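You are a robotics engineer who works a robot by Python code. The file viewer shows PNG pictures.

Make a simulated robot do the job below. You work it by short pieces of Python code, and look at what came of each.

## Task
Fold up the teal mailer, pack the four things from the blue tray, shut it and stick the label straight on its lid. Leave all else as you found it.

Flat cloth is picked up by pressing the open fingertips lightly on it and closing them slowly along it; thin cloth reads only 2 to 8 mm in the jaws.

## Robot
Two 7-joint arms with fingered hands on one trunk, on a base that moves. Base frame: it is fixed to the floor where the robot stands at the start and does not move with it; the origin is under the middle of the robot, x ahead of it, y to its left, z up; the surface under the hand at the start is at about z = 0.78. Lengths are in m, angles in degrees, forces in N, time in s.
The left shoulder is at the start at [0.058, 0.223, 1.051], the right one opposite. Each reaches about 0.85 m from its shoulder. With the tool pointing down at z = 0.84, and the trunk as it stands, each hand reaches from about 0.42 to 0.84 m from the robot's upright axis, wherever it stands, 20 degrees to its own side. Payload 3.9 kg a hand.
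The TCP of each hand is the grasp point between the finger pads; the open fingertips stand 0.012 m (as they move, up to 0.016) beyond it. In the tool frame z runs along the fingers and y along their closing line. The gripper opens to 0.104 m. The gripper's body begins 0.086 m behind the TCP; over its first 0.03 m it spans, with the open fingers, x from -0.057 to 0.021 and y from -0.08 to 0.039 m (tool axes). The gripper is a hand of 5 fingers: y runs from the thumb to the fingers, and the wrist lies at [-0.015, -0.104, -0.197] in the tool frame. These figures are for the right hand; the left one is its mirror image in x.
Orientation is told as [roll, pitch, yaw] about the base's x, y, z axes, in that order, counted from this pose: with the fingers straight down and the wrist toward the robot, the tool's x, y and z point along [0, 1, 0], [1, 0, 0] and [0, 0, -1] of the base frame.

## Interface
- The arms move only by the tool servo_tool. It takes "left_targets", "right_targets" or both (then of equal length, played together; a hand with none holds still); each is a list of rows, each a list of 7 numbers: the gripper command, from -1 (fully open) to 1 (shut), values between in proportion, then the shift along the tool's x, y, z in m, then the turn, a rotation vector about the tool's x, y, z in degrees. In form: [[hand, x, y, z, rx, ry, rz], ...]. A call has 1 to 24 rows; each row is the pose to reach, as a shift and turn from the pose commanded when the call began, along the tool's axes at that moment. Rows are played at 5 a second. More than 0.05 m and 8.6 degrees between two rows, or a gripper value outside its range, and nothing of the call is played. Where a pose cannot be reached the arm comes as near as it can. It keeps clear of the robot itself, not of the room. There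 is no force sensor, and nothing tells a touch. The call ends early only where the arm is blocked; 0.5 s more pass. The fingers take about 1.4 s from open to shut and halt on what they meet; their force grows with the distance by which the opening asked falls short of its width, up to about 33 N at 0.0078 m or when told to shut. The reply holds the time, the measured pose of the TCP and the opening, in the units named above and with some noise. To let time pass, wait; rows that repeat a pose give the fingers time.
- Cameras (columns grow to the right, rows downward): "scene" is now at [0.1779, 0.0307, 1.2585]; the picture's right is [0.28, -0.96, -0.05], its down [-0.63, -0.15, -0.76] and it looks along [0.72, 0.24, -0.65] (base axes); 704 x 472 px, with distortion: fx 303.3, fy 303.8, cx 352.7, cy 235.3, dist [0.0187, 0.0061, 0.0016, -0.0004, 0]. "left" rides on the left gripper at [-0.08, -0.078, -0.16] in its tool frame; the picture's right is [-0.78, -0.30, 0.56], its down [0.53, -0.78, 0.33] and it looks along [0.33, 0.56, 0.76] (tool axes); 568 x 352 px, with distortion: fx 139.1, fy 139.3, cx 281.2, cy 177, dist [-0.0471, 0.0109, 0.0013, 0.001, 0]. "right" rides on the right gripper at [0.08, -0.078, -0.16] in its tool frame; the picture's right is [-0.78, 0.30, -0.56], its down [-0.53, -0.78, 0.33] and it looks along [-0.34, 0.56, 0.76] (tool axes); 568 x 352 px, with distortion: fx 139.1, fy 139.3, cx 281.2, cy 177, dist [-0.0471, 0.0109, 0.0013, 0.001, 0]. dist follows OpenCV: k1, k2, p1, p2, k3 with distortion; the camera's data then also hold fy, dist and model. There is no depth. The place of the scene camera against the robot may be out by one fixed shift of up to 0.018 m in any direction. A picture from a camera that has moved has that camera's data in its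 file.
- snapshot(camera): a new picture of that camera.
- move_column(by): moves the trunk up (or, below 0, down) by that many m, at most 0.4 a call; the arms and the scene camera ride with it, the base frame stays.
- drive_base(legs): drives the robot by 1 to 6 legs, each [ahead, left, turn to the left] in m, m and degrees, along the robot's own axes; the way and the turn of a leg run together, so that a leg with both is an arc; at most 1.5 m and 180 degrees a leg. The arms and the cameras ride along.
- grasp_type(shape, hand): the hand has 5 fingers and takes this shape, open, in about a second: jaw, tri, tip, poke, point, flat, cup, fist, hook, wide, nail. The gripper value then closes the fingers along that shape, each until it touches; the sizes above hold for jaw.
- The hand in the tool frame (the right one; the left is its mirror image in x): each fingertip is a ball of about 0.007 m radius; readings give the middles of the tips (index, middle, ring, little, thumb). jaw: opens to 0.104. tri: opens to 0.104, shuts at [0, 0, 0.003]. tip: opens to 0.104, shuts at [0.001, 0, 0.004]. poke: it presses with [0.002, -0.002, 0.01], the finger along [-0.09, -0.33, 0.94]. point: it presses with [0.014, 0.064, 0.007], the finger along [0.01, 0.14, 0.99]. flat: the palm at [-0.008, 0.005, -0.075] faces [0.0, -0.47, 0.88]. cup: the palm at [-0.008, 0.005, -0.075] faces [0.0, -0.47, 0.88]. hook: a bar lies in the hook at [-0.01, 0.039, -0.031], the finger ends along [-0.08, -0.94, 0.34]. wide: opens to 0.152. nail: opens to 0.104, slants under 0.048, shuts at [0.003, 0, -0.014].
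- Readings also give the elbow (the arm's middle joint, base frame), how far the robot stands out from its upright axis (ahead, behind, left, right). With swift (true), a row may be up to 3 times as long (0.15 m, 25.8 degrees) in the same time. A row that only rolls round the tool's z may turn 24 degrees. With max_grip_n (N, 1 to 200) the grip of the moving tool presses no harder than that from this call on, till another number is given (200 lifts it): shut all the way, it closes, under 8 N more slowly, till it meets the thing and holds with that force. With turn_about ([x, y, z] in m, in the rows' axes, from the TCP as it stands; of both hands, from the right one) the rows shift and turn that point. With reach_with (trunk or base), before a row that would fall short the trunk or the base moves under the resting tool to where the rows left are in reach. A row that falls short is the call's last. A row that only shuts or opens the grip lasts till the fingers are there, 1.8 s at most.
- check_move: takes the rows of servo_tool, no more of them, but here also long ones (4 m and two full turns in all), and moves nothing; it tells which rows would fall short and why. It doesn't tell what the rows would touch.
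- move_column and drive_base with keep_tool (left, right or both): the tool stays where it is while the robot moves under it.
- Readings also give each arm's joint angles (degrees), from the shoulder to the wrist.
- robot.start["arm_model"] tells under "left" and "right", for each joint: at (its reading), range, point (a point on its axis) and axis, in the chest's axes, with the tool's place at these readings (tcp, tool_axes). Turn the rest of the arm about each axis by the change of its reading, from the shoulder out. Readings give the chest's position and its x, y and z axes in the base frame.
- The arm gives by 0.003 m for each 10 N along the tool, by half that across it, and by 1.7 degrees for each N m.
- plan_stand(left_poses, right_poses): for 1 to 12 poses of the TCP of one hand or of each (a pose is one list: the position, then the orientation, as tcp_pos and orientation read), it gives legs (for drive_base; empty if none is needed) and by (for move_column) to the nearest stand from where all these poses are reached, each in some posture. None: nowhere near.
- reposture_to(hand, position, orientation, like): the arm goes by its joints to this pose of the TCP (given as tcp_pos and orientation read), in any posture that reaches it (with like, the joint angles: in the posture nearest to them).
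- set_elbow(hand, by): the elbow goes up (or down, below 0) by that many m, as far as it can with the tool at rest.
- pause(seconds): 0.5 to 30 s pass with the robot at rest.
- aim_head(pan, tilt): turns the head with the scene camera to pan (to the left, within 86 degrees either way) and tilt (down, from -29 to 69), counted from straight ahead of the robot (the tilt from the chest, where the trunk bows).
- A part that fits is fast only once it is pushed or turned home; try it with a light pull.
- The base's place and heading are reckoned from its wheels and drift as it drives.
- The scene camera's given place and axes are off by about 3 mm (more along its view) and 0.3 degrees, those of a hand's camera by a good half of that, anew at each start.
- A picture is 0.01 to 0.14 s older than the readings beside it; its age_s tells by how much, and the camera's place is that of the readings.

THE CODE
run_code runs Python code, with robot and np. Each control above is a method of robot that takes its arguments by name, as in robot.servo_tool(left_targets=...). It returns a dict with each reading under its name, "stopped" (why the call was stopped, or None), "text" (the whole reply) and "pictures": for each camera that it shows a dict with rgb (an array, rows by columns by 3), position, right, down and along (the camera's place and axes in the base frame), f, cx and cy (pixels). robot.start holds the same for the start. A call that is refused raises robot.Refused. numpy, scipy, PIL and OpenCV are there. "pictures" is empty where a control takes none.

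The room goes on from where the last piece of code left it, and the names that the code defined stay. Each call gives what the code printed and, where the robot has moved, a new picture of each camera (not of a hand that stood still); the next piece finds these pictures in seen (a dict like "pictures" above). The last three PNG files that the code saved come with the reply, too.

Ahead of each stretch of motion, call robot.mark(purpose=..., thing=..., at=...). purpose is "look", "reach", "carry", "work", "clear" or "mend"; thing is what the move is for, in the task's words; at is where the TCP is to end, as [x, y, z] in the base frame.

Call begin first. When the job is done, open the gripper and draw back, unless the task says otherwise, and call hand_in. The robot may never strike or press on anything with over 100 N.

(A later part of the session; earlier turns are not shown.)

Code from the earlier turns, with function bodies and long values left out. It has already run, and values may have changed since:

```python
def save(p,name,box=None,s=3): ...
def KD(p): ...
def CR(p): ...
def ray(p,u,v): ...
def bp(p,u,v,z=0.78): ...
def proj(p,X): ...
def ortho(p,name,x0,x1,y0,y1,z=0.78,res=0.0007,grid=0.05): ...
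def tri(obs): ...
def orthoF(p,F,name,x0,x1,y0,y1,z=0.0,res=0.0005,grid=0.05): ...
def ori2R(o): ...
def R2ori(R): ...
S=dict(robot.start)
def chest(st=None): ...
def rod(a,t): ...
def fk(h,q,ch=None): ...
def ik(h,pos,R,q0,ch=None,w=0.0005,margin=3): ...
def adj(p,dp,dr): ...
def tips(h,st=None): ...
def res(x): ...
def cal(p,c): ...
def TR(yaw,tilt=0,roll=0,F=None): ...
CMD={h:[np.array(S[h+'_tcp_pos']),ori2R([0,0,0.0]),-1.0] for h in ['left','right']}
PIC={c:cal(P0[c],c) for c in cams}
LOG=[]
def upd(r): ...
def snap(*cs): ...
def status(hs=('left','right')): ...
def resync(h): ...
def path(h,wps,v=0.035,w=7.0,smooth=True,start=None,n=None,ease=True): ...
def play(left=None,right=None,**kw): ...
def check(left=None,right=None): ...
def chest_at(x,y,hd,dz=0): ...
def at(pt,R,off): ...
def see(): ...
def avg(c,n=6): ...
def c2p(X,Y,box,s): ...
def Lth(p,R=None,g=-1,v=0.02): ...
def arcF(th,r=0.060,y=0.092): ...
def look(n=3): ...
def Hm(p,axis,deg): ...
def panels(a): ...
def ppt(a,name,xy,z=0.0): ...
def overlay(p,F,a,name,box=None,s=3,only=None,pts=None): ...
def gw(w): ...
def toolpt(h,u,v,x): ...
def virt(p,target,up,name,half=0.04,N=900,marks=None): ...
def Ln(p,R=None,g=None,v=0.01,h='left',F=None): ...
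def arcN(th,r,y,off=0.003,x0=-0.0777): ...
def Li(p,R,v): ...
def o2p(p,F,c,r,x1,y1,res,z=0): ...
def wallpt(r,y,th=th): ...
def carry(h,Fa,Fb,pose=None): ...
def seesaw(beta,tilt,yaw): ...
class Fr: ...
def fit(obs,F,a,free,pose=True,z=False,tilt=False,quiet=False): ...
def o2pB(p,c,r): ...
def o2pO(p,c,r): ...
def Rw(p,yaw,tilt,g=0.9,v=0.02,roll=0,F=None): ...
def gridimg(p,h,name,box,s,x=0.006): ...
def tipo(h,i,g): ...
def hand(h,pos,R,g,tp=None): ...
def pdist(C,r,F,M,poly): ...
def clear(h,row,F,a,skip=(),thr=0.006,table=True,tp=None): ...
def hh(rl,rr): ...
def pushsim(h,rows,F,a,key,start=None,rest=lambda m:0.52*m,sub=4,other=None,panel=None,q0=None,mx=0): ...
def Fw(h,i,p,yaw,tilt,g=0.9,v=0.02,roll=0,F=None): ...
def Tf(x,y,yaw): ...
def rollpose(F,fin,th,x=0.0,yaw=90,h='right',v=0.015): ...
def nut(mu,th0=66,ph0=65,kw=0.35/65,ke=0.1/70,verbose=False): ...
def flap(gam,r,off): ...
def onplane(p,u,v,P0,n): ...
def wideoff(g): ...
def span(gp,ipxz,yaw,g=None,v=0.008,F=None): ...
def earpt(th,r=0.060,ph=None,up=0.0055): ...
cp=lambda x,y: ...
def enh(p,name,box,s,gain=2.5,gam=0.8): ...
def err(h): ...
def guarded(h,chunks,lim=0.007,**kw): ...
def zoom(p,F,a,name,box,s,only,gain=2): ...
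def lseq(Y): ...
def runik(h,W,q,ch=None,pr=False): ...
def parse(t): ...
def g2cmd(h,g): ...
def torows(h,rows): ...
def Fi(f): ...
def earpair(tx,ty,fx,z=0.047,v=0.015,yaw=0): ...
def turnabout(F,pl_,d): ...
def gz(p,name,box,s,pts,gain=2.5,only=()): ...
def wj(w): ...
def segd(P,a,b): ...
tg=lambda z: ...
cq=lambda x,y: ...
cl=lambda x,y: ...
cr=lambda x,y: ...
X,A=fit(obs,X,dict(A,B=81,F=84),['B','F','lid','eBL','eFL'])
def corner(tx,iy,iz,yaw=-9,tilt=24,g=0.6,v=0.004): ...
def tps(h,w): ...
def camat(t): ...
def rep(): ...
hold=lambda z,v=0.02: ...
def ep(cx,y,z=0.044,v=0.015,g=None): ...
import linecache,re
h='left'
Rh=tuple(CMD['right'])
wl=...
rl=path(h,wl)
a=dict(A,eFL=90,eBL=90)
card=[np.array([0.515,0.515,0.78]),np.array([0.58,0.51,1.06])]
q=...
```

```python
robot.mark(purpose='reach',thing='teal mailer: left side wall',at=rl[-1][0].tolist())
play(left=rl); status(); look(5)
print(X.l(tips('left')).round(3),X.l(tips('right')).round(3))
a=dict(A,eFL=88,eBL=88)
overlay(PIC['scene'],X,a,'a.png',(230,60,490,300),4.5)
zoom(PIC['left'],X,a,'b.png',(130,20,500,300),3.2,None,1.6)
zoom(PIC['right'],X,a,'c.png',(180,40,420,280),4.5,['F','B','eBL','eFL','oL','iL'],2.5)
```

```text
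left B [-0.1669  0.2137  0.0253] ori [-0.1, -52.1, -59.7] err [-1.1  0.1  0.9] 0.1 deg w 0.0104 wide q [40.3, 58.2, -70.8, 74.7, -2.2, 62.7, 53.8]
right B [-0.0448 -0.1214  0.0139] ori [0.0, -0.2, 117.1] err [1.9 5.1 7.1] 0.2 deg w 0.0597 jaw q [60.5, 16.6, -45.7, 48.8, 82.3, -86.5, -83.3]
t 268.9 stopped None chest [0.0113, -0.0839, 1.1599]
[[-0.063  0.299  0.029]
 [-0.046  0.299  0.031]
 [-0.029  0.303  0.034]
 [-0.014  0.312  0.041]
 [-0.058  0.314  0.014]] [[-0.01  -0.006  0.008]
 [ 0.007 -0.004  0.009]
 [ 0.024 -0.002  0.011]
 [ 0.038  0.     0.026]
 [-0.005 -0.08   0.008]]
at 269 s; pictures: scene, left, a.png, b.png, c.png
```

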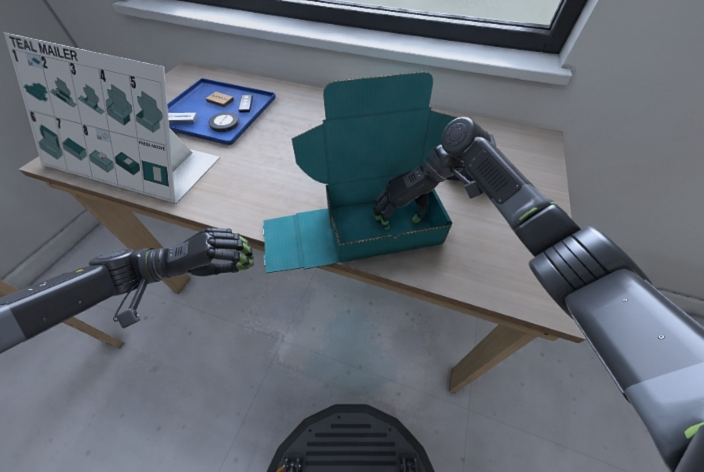

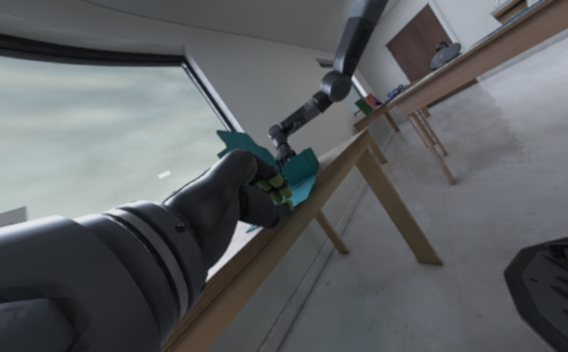

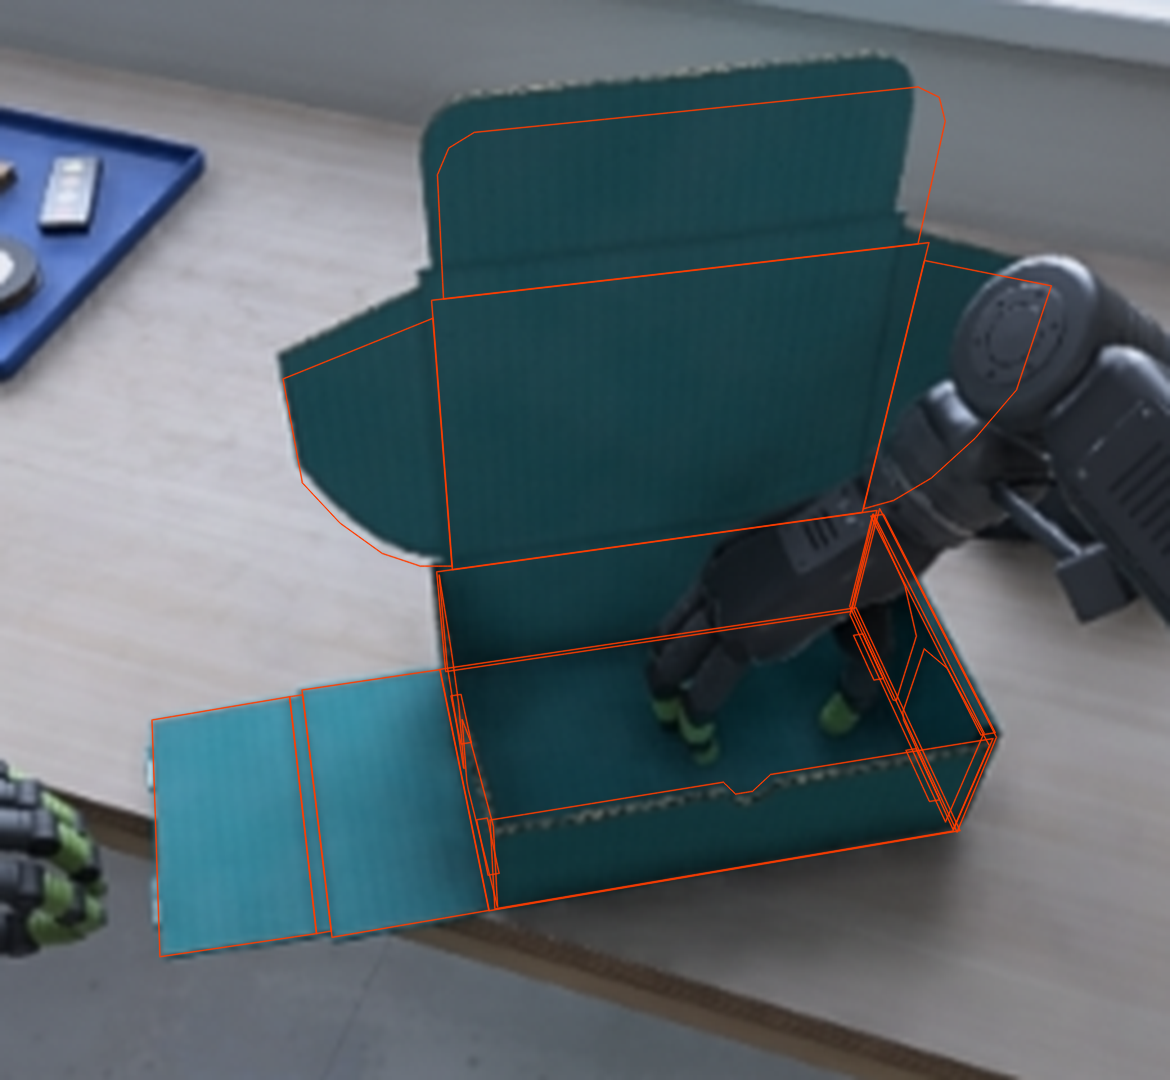

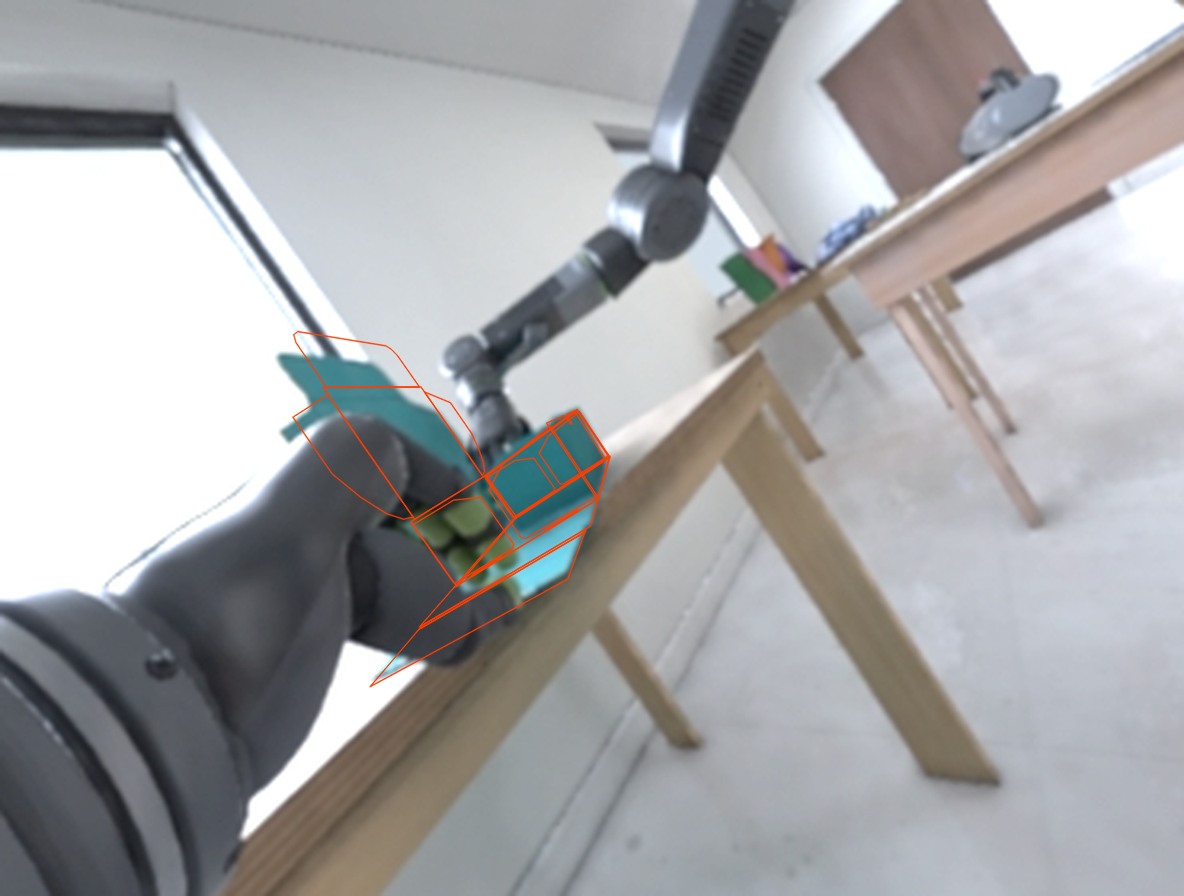

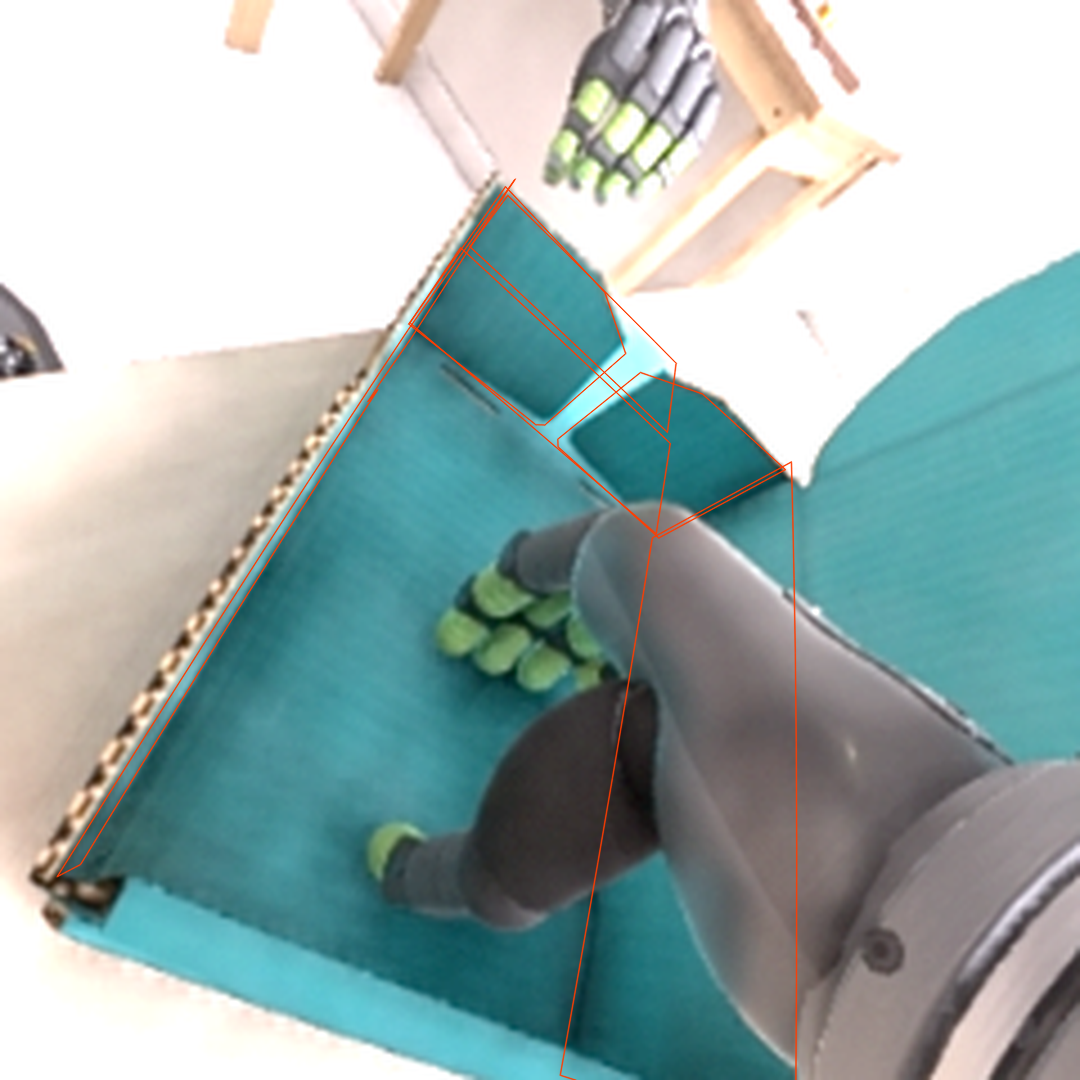

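```python
p=PIC['scene']; pl=PIC['left']; pr=PIC['right']
cq=lambda x,y:c2p(x,y,(230,60),4.5); cl=lambda x,y:c2p(x,y,(130,20),3.2); cr=lambda x,y:c2p(x,y,(180,40),4.5)
obs=[(p,cq(278,354),'dL',(0.279,0.175)),(p,cq(905,212),'lid',(0.3085,-0.109)),(p,cq(419,271),'lid',(0.3085,0.109)),(p,cq(957,830),'base',(-0.079,-0.121,-0.003)),(p,cq(748,799),'F',(-0.1435,0.0,-0.0015)),(p,cq(331,938),'oL',(-0.079,0.1955)),(p,cq(161,958),'iL',(-0.0735,0.2755)),(p,cq(152,719),'iL',(0.0735,0.2755)),(p,cq(433,566),'B',(0.1545,0.117)),(p,cq(494,829),'F',(-0.1545,0.117,-0.0015)),
(pr,cr(499,175),'F',(-0.1545,0.117,-0.0015)),(pr,cr(36,880),'F',(-0.1545,-0.117,-0.0015)),(pr,cr(545,422),'eFL',(-0.0845,0.1905)),(pr,cr(624,351),'eFL',(-0.1355,0.1916)),(pr,cr(571,438),'eBL',(0.0845,0.1905)),(pr,cr(666,375),'eBL',(0.1355,0.1916)),(pr,cr(724,400),'eBL',(0.1475,0.168)),(pr,cr(472,389),'base',(-0.042,0.114)),(pr,cr(805,488),'B',(0.1545,0.113)),
(pl,cl(579,408),'F',(-0.1545,0.117,-0.0015)),(pl,cl(283,432),'dL',(0.279,0.175))]
G,a=fit(obs,X,dict(A,B=84,F=86,eFL=88,eBL=84),['B','F','lid','eBL','eFL'])
overlay(PIC['scene'],G,a,'a.png',(230,60,490,300),4.5,only=['F','B','lid','dL','dR','tuck','iL','oL'])
zoom(PIC['right'],G,a,'c.png',(250,60,380,190),8,['F','B','eBL','eFL','dL'],2.5)
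```

```text
pose [ 0.5794 -0.0055  0.7823] T [ 0.1337 -0.0973  0.    ] yaw 28.25 pitch 0.0 roll 0.0 {'B': 83.9, 'F': 83.6, 'lid': 1.2, 'eBL': 88.6, 'eFL': 94.2} res [0.2, 0.0, 0.2, -0.1, 0.8, 0.1, 1.1, -1.2, 1.2, 0.4, 1.6, -0.0, 1.1, 0.5, 0.1, 1.0, 0.2, -1.2, 1.3, 1.2, -1.1, -2.0, 0.2, -1.0, 0.3, 1.3, 0.4, -1.0, -0.0, -0.2, 0.1, -0.0, 0.4, 0.3, -0.1, 0.1, -0.5, -1.7, -7.3, 3.0, -1.0, -0.2]
at 269 s; pictures: a.png, c.png
```

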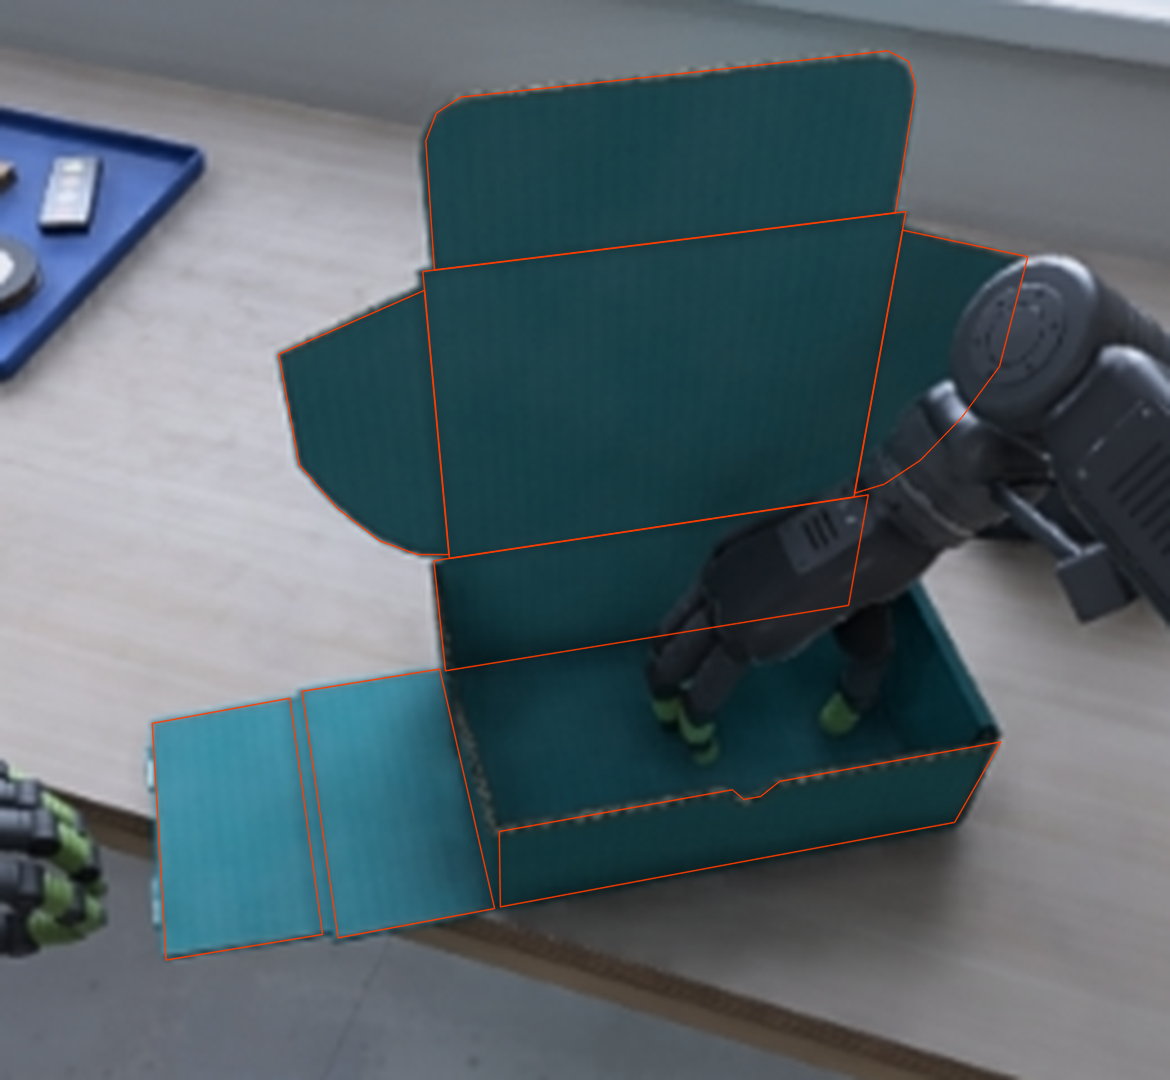

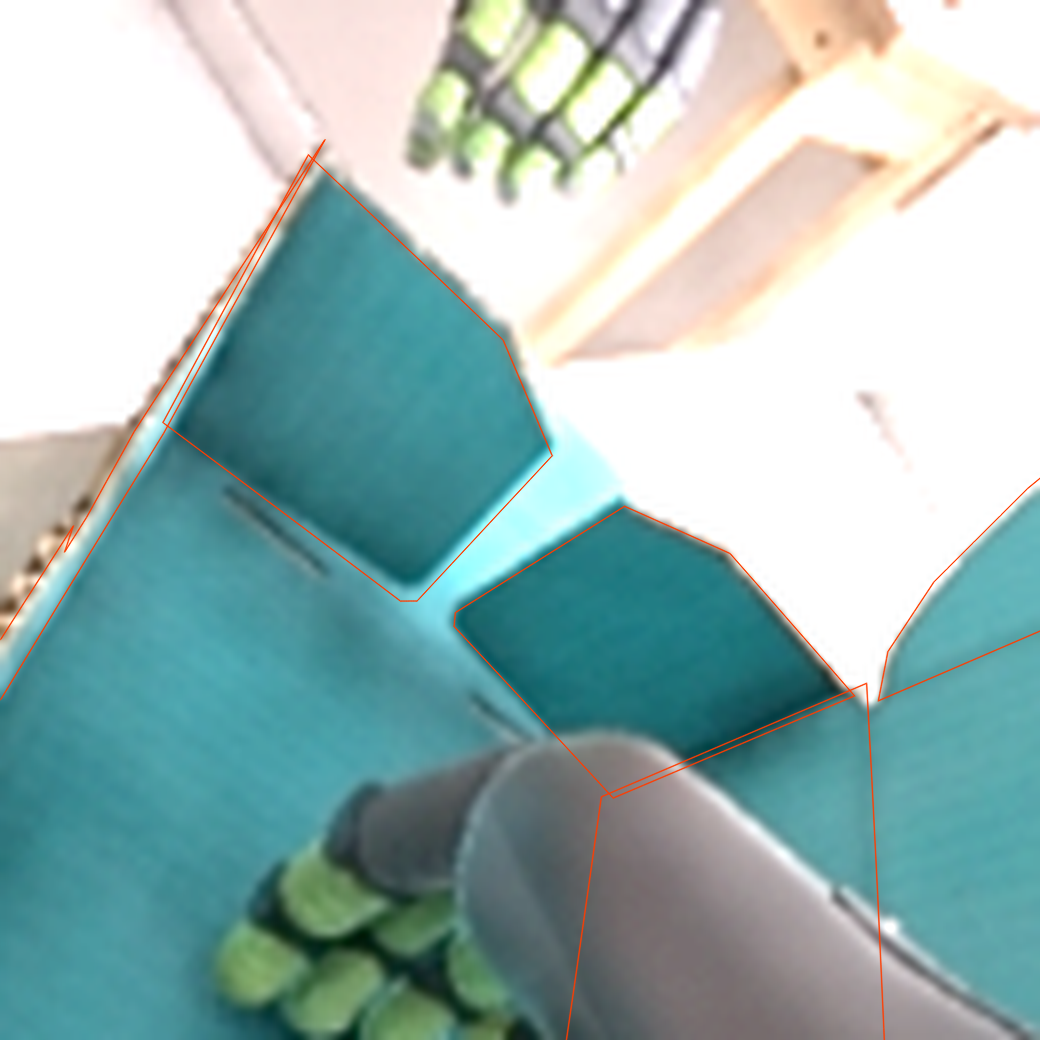

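```python
obs2=[o for i,o in enumerate(obs) if i!=19]
G,a=fit(obs2,X,dict(A,B=84,F=86,eFL=88,eBL=84),['B','F','lid','eBL','eFL'])
zoom(PIC['right'],G,a,'c.png',(250,60,380,190),8,['F','B','eBL','eFL','dL'],2.5)
X,A=G,a
h='left'
w4=[Fw(h,1,(-0.043,0.298,-0.02),-87,56,0.7,v=0.025),Fw(h,1,(-0.043,0.269,-0.029),-87,56,0.7,v=0.015)]
w5=[];an=[dict(),dict()]
for gam,r,off,x,yaw,tilt,g in [(8,0.145,0.022,-0.043,87,56,0.7),(20,0.144,0.017,-0.043,87,56,0.6),(35,0.142,0.013,-0.04,88,55,0.45),(50,0.141,0.011,-0.035,89,52,0.25)]:
    u,z=flap(gam,r,off); w5.append(Fw(h,1,(x,0.12+u,z),-yaw,tilt,g,v=0.015)); an.append(dict(oL=gam*0.9,sL=gam*0.1,iL=gam*0.1))
w6=[Fw(h,1,(-0.028,0.184,0.120),-90,51,0.1,v=0.016),Fw(h,1,(-0.014,0.141,0.130),-90,50,-0.1,v=0.016),rollpose(X,(-0.0157,0.125),(0.034,0.064),x=-0.006,h=h,v=0.014),rollpose(X,(-0.0415,0.115),(0.0125,0.06),x=-0.004,h=h,v=0.01),rollpose(X,(-0.0415,0.092),(0.0098,0.058),x=-0.002,h=h,v=0.007)]
an+=[dict(oL=55,sL=12,iL=12),dict(oL=70,sL=18,iL=18),dict(oL=80,sL=25,iL=25),dict(oL=88,sL=31,iL=31),dict(oL=90,sL=45,iL=45)]
q=S['left_joint angles']
for w,b in zip(w4+w5+w6,an):
    q,e,ea,pts=ik(h,w[0],w[1],q)
    print(X.l(w[0]).round(3),round(w[2],2),clear(h,w,X,dict(A,**b),thr=0.012),hh(w,Rh),'ik %.0f'%(e*1000),q.round().astype(int))
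```

```text
pose [ 0.5787 -0.0062  0.7823] T [ 0.133 -0.098  0.   ] yaw 27.85 pitch 0.0 roll 0.0 {'B': 83.9, 'F': 85.2, 'lid': 0.8, 'eBL': 88.3, 'eFL': 91.2} res [0.6, -0.3, 0.8, 0.0, 1.3, -0.2, 1.3, -0.5, 0.9, 0.0, 1.5, -0.2, 1.0, 0.1, 0.4, 0.6, 0.6, -1.2, 1.0, 0.4, 0.0, -1.3, 1.2, -1.3, 0.1, 0.9, 0.5, -0.7, -0.1, -0.2, 0.0, -0.1, 0.3, 0.4, -0.2, 0.1, -0.5, -1.4, -0.9, 0.1]
[-0.055  0.309 -0.031] 0.7 [] mid1.00-idx0.83 287 ik 0 [ 37  48 -70  58  -1  72  48]
[-0.055  0.28  -0.04 ] 0.7 ['iL:idx0.72 -0'] mid1.00-idx0.83 259 ik 0 [ 37  45 -71  58  -1  69  47]
[-0.055  0.278 -0.012] 0.7 ['iL:mid0.78 -5'] mid1.00-idx0.83 254 ik 0 [ 38  49 -70  66  -1  65  49]
[-0.055  0.274  0.02 ] 0.6 ['iL:mid0.83 -5'] mid1.00-idx0.72 248 ik 0 [ 39  53 -70  73   0  61  51]
[-0.052  0.259  0.055] 0.45 ['iL:mid0.83 -5'] mid1.00-idx0.56 233 ik 0 [ 43  55 -70  80  -2  56  56]
[-0.046  0.239  0.082] 0.25 ['iL:mid0.83 -2'] mid1.00-idx0.50 214 ik 0 [ 48  56 -72  85  -5  51  62]
[-0.039  0.207  0.098] 0.1 ['iL:mid1.00 -1'] mid1.00-mid0.22 185 ik 0 [ 53  53 -74  86  -8  47  67]
[-0.025  0.167  0.105] -0.1 ['iL:mid1.00 1'] mid1.00-mid0.00 144 ik 0 [ 57  48 -76  83 -10  43  70]
[-0.017  0.132  0.097] -0.22 ['iL:mid1.00 -1'] mid1.00-mid0.00 107 ik 0 [ 57  42 -76  79 -10  42  69]
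[-0.015  0.108  0.09 ] -0.19 ['eFL:th1.00 9', 'oL:th1.00 2', 'sL:th0.94 9', 'iL:mid1.00 1'] mid1.00-mid0.00 79 ik 0 [ 62  39 -82  79 -13  37  74]
[-0.013  0.106  0.078] 0.11 ['eFL:th1.00 6', 'oL:th1.00 2', 'sL:th0.94 10', 'iL:mid1.00 4'] mid1.00-mid0.22 74 ik 0 [ 74  38 -95  81 -20  30  86]
at 269 s; pictures: c.png
```

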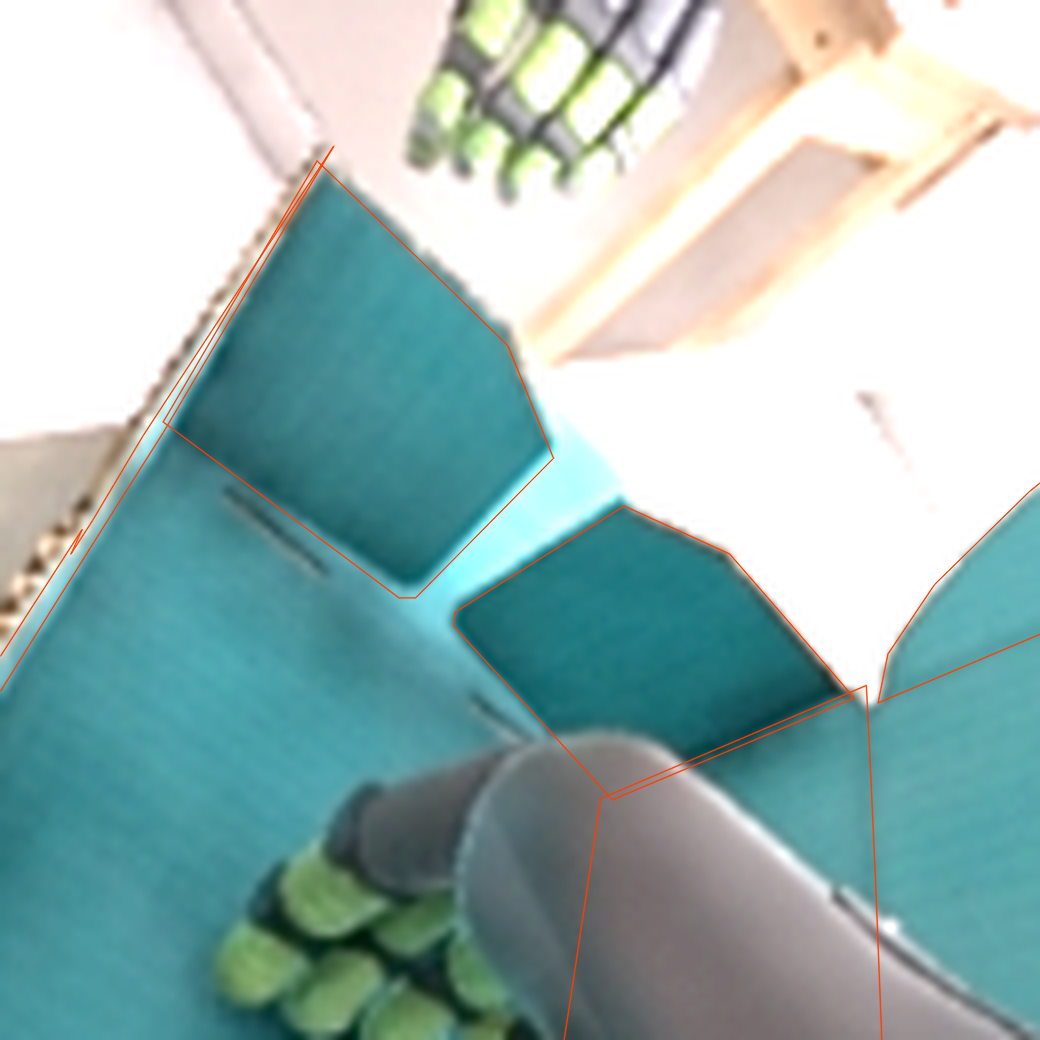

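```python
r4=path(h,w4); r5=path(h,w5,start=r4[-1])
robot.mark(purpose='work',thing='teal mailer: left side wall',at=w5[-1][0].tolist())
play(left=r4+r5); status(); look(4)
print(X.l(tips('left')).round(3),X.l(tips('right')).round(3))
a=dict(A,oL=45,sL=6,iL=6)
overlay(PIC['scene'],X,a,'a.png',(230,60,490,300),4.5)
zoom(PIC['right'],X,a,'c.png',(230,30,380,190),6,['F','B','eBL','eFL','oL','iL'],2.5)
```

```text
left B [-0.1457  0.1456  0.0829] ori [-0.3, -52.0, -61.0] err [-3.3  0.4 -1.4] 0.2 deg w 0.0388 wide q [48.3, 56.7, -72.8, 85.5, -4.4, 50.4, 61.7]
right B [-0.0447 -0.1213  0.0139] ori [-0.1, -0.1, 117.2] err [1.9 5.2 7.1] 0.1 deg w 0.0601 jaw q [60.5, 16.6, -45.8, 48.6, 82.3, -86.4, -83.4]
t 273.3 stopped None chest [0.0109, -0.0855, 1.1597]
[[-0.055  0.221  0.099]
 [-0.038  0.221  0.099]
 [-0.02   0.224  0.101]
 [-0.005  0.234  0.111]
 [-0.049  0.255  0.057]] [[-0.012 -0.005  0.008]
 [ 0.006 -0.002  0.009]
 [ 0.023 -0.001  0.011]
 [ 0.036  0.002  0.026]
 [-0.007 -0.078  0.008]]
at 273 s; pictures: scene, left, a.png, c.png
```

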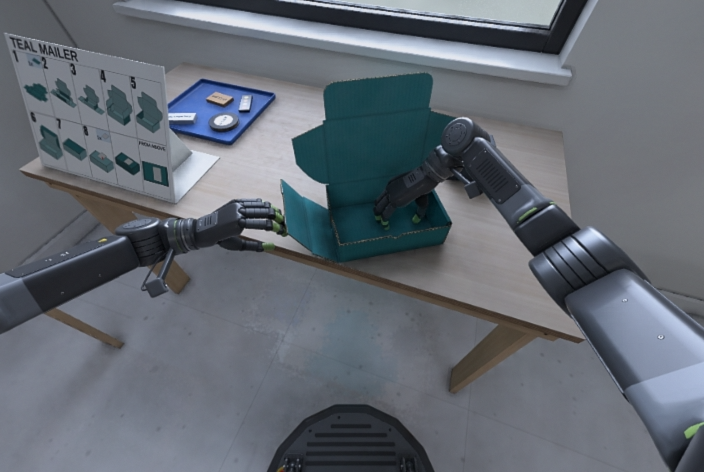

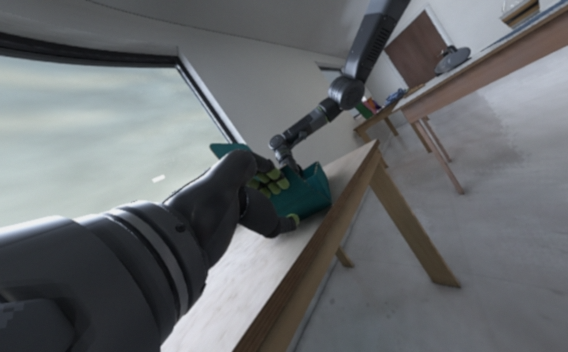

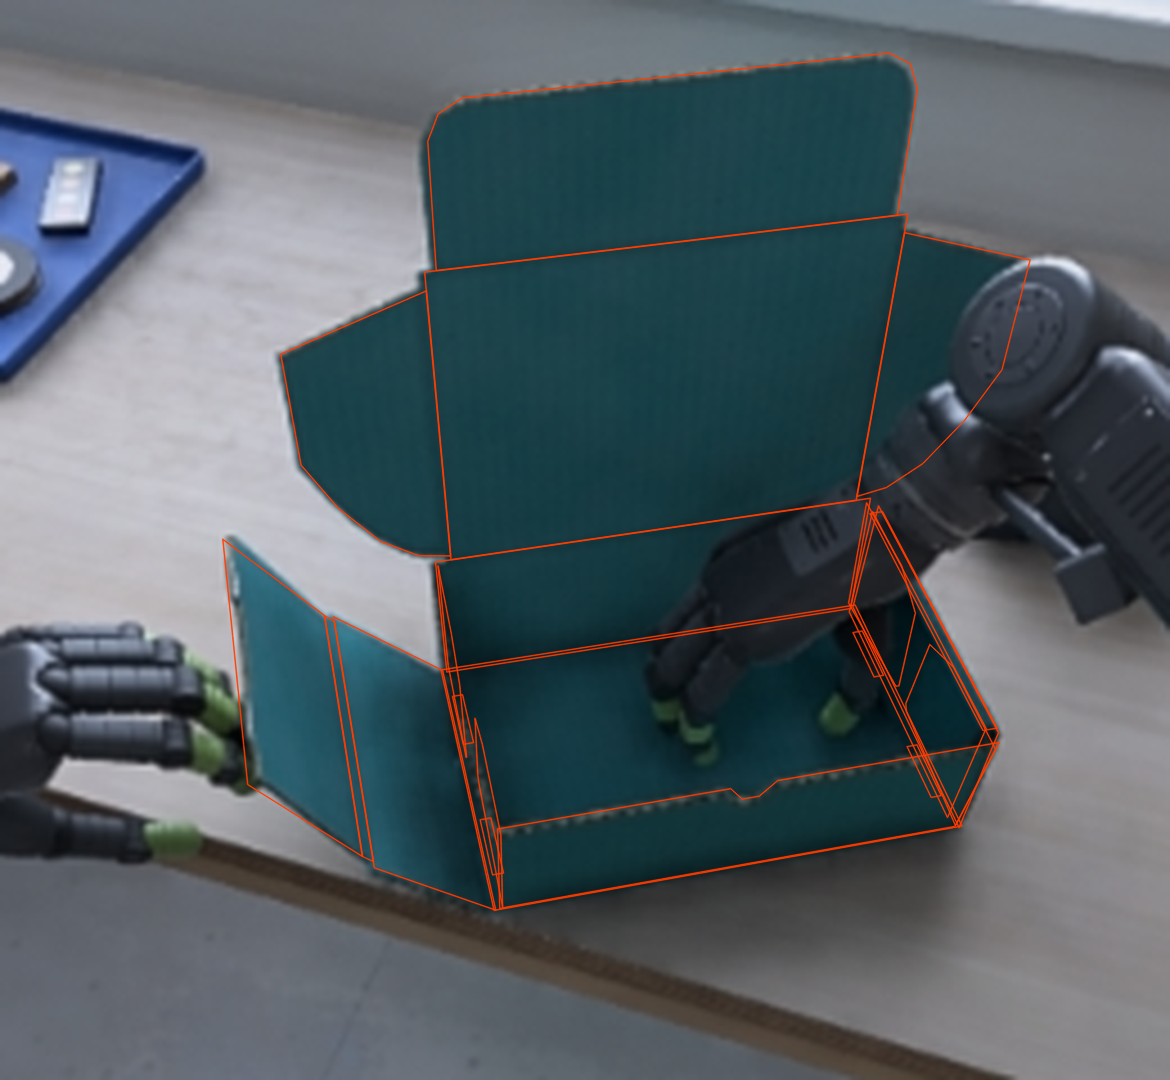

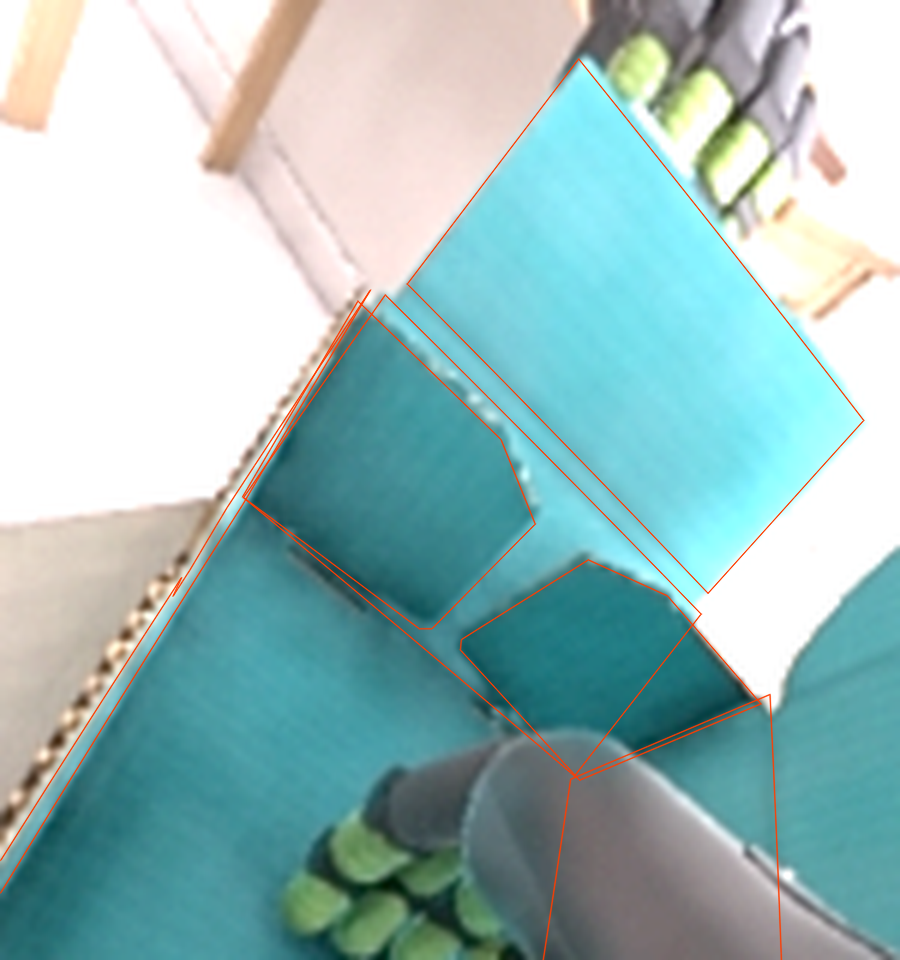

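```python
r6=path(h,w6); print(len(r6))
robot.mark(purpose='work',thing='teal mailer: left side wall',at=w6[-1][0].tolist())
play(left=r6); status(); look(4)
print(X.l(tips('left')).round(3),X.l(tips('right')).round(3))
a=dict(A,oL=90,sL=44,iL=44)
overlay(PIC['scene'],X,a,'a.png',(230,60,490,300),4.5)
zoom(PIC['left'],X,a,'b.png',(200,100,400,280),5,['F','B','oL','sL','iL'],2)
zoom(PIC['right'],X,a,'c.png',(230,50,380,210),6,['F','B','eBL','eFL','oL','iL'],2.5)
```

```text
13
left B [-0.0831  0.0231  0.0834] ori [-0.5, -33.8, -61.6] err [-1.   1.1  2.7] 0.6 deg w 0.0324 wide q [73.3, 38.9, -94.0, 81.8, -20.7, 30.3, 87.3]
right B [-0.0449 -0.1222  0.0143] ori [0.1, -0.3, 117.1] err [2.  4.3 7.5] 0.3 deg w 0.0623 jaw q [60.5, 16.6, -45.7, 48.5, 82.4, -86.4, -83.5]
t 276.4 stopped None chest [0.0111, -0.0856, 1.1597]
[[-0.018  0.09   0.09 ]
 [-0.003  0.087  0.092]
 [ 0.015  0.09   0.092]
 [ 0.03   0.095  0.104]
 [-0.014  0.123  0.069]] [[-0.012 -0.005  0.008]
 [ 0.005 -0.003  0.009]
 [ 0.022 -0.001  0.011]
 [ 0.036  0.001  0.026]
 [-0.007 -0.083  0.009]]
at 277 s; pictures: scene, left, a.png, b.png, c.png
```

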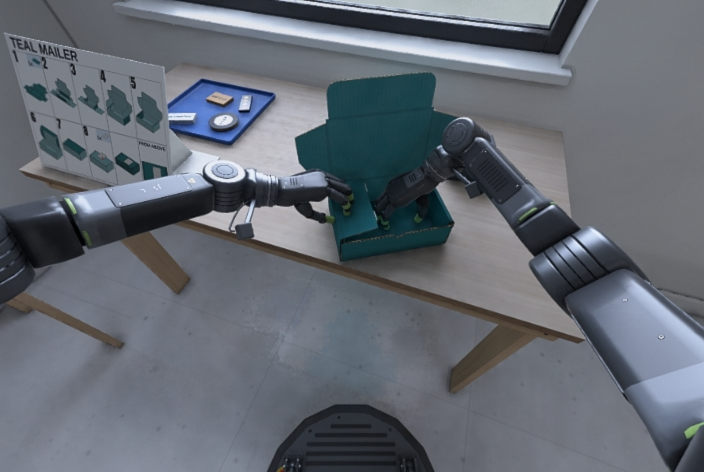

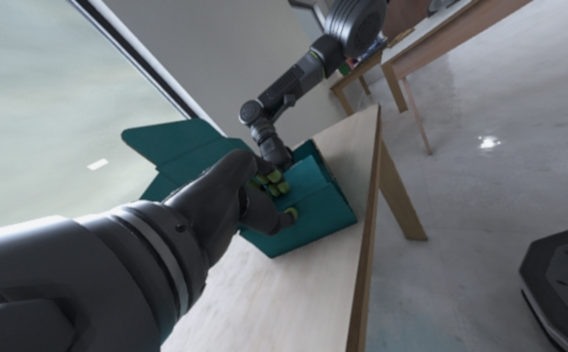

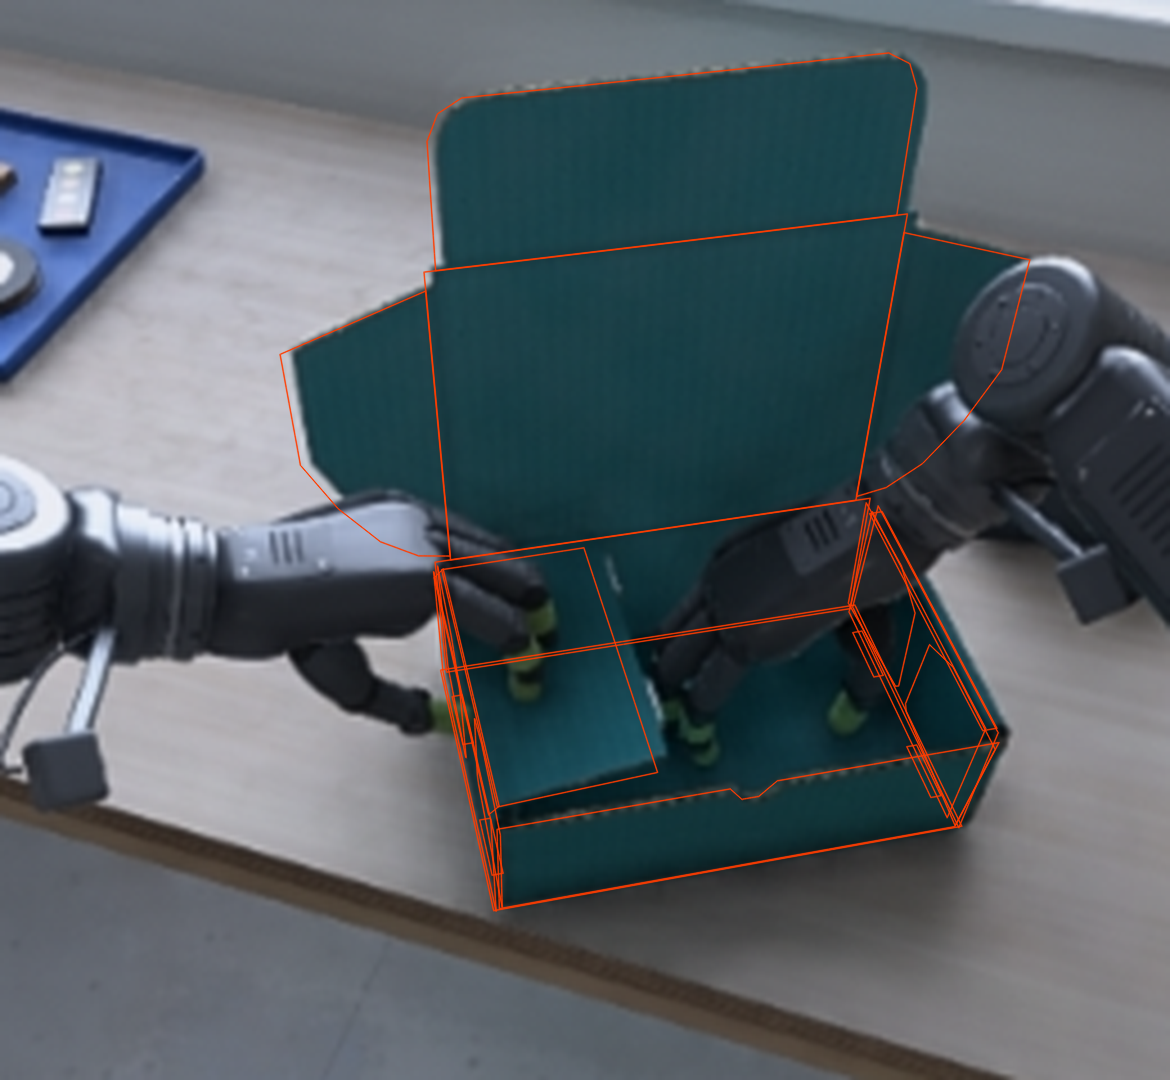

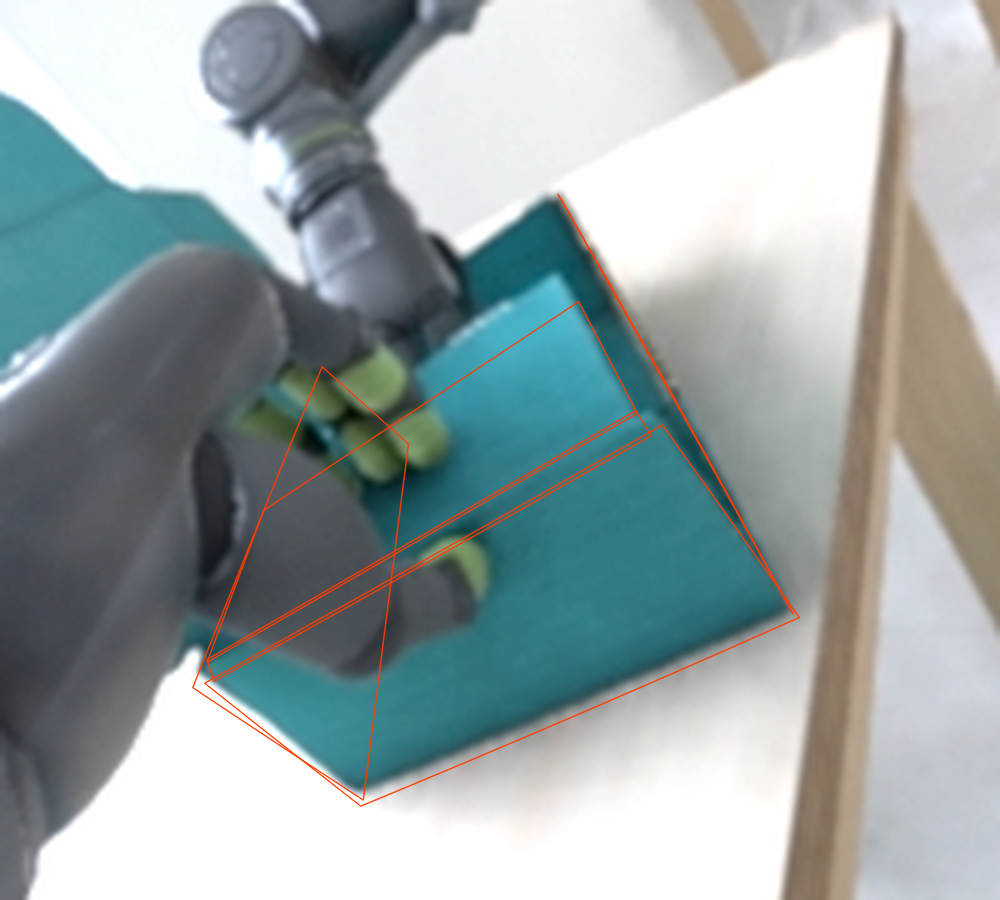

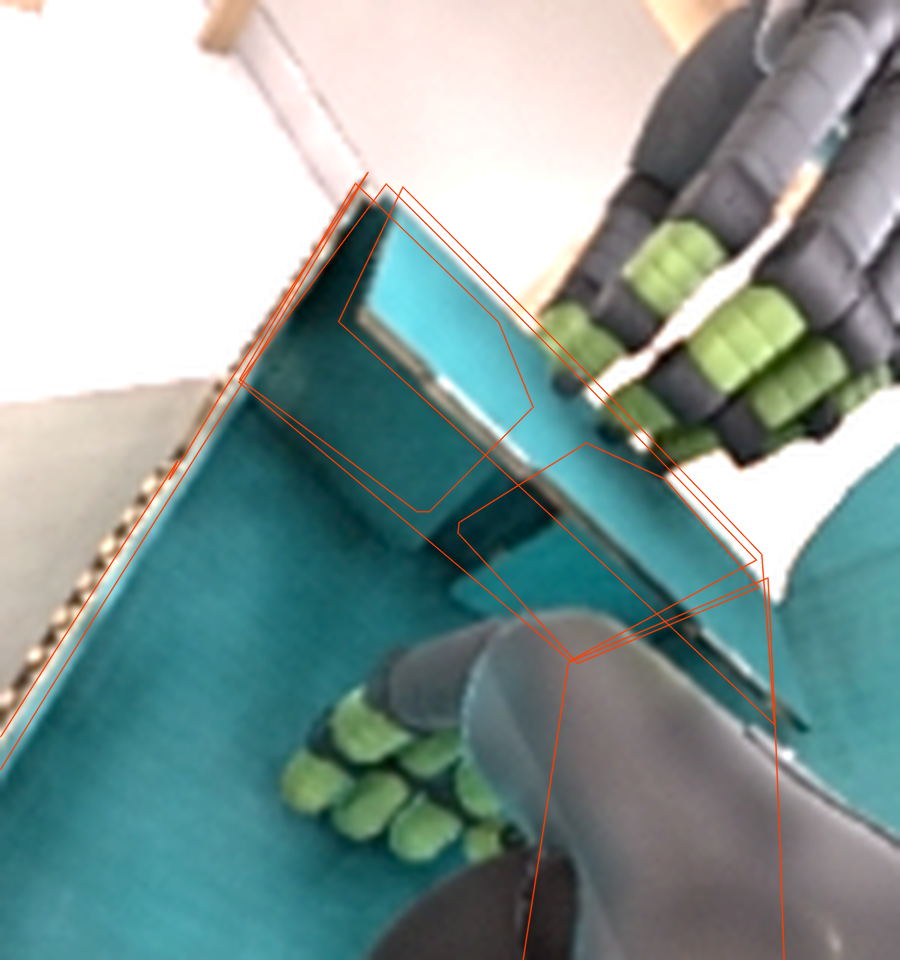

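```python
for t in LOG:
    d=parse(t)
    if 105<d['time']<200 and d['right_shape']=='jaw': print(d['time'],d['right_width'],d['right_orientation'],end=' | ')
print()
p=PIC['scene']; pl=PIC['left']; pr=PIC['right']
cq=lambda x,y:c2p(x,y,(230,60),4.5); cl=lambda x,y:c2p(x,y,(200,100),5); cr=lambda x,y:c2p(x,y,(230,50),6)
obs=[(p,cq(292,350),'dL',(0.279,0.175)),(p,cq(918,212),'lid',(0.3085,-0.109)),(p,cq(431,268),'lid',(0.3085,0.109)),(p,cq(964,828),'base',(-0.079,-0.121,-0.003)),(p,cq(755,797),'F',(-0.1435,0.0,-0.0015)),(p,cq(666,754),'iL',(-0.0735,0.2755,-0.003)),(p,cq(503,908),'base',(-0.079,0.121,-0.003)),
(pl,cl(561,273),'iL',(-0.0735,0.2755,-0.003)),(pl,cl(790,606),'base',(-0.079,0.1215,-0.002)),(pl,cl(360,788),'base',(0.079,0.1215,-0.002)),(pl,cl(553,197),'F',(-0.1545,-0.117)),(pl,cl(655,412),'oL',(-0.079,0.1955,-0.003)),
(pr,cr(358,314),'iL',(-0.0735,0.2755,-0.0015)),(pr,cr(806,727),'iL',(0.0735,0.2755,-0.0015)),(pr,cr(395,199),'iL',(-0.0755,0.2025,-0.003)),(pr,cr(412,548),'eFL',(-0.0845,0.1905)),(pr,cr(452,592),'eBL',(0.0845,0.1905)),(pr,cr(366,193),'F',(-0.1545,0.117,-0.0015))]
G,a=fit(obs,X,dict(A,oL=92,sL=30,iL=55,eFL=105,eBL=105),['B','F','eBL','eFL','oL','sL','iL'])
zoom(PIC['left'],G,a,'b.png',(240,130,380,270),7,['F','oL','sL','iL'],2)
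zoom(PIC['right'],G,a,'c.png',(250,60,380,190),8,['F','eBL','eFL','iL'],3.5)
print(G.l(tips('left')).round(4))
```

```text
117.6 0.007 [-0.1, -40.3, 82.5] | 121.9 0.0064 [0.1, -40.5, 89.9] | 123.8 0.006 [-0.2, -40.2, 88.6] | 125.5 0.006 [0.3, -38.3, 73.2] | 132.1 0.006 [0.3, -40.1, 92.8] | 134.4 0.006 [-0.1, -37.8, 70.0] | 135.9 0.006 [-0.1, -37.8, 70.0] | 138.5 0.006 [-0.1, -37.8, 70.1] | 142.3 0.0059 [-0.1, -40.0, 85.2] | 145.4 0.0149 [-0.2, -56.0, 70.6] | 148.8 0.0395 [-0.1, -52.3, 72.5] | 151.9 0.061 [-0.1, -36.5, 73.5] | 153.7 0.0617 [-0.2, -23.0, 73.5] | 155.4 0.0472 [0.0, -26.4, 73.0] | 159.2 0.0463 [0.0, -26.8, 73.2] | 161.7 0.0465 [-0.2, -26.6, 73.1] | 164.6 0.0454 [-0.2, -26.6, 73.1] | 166.6 0.0465 [-0.2, -26.5, 73.1] | 169.5 0.046 [-0.3, -26.6, 73.1] | 172.8 0.053 [-0.1, -39.3, 73.3] | 174.9 0.0402 [0.1, -19.3, 66.3] | 177.4 0.0412 [-0.9, -8.1, 65.8] | 179.9 0.0366 [-0.1, -11.9, 65.5] | 182.3 0.037 [-0.1, -11.9, 65.5] | 184.4 0.037 [-0.1, -11.9, 65.5] | 186.3 0.0366 [-0.1, -11.9, 65.5] | 187.3 0.0363 [-0.1, -8.1, 65.7] | 188.9 0.0204 [0.0, -4.6, 65.9] | 190.8 0.0083 [0.0, -2.8, 63.2] | 191.8 0.0091 [-0.2, -3.4, 63.4] | 196.7 0.0091 [1.2, 3.1, 125.2] | 199.1 0.0083 [1.2, 3.5, 125.5] | 
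pose [ 0.582  -0.0111  0.7823] T [ 0.1366 -0.1027  0.    ] yaw 27.90 pitch 0.0 roll 0.0 {'B': 83.4, 'F': 87.4, 'eBL': 107.5, 'eFL': 99.3, 'oL': 89.8, 'sL': 74.9, 'iL': 5.8} res [0.2, 0.1, -0.1, -0.5, 1.2, -0.0, 1.9, -0.5, 1.5, -0.9, 1.4, 0.4, 0.1, 0.6, -0.4, 0.4, 0.7, 1.1, 0.4, 2.3, -0.4, -0.2, 0.5, 1.7, -0.2, -0.7, 0.3, 1.1, 0.5, 0.2, -0.5, -0.3, 0.0, -0.0, 0.4, -1.0]
[[-0.0187  0.0958  0.0897]
 [-0.0031  0.0933  0.0923]
 [ 0.0148  0.0956  0.0922]
 [ 0.0292  0.1008  0.1038]
 [-0.0151  0.1291  0.0687]]
at 277 s; pictures: b.png, c.png
```

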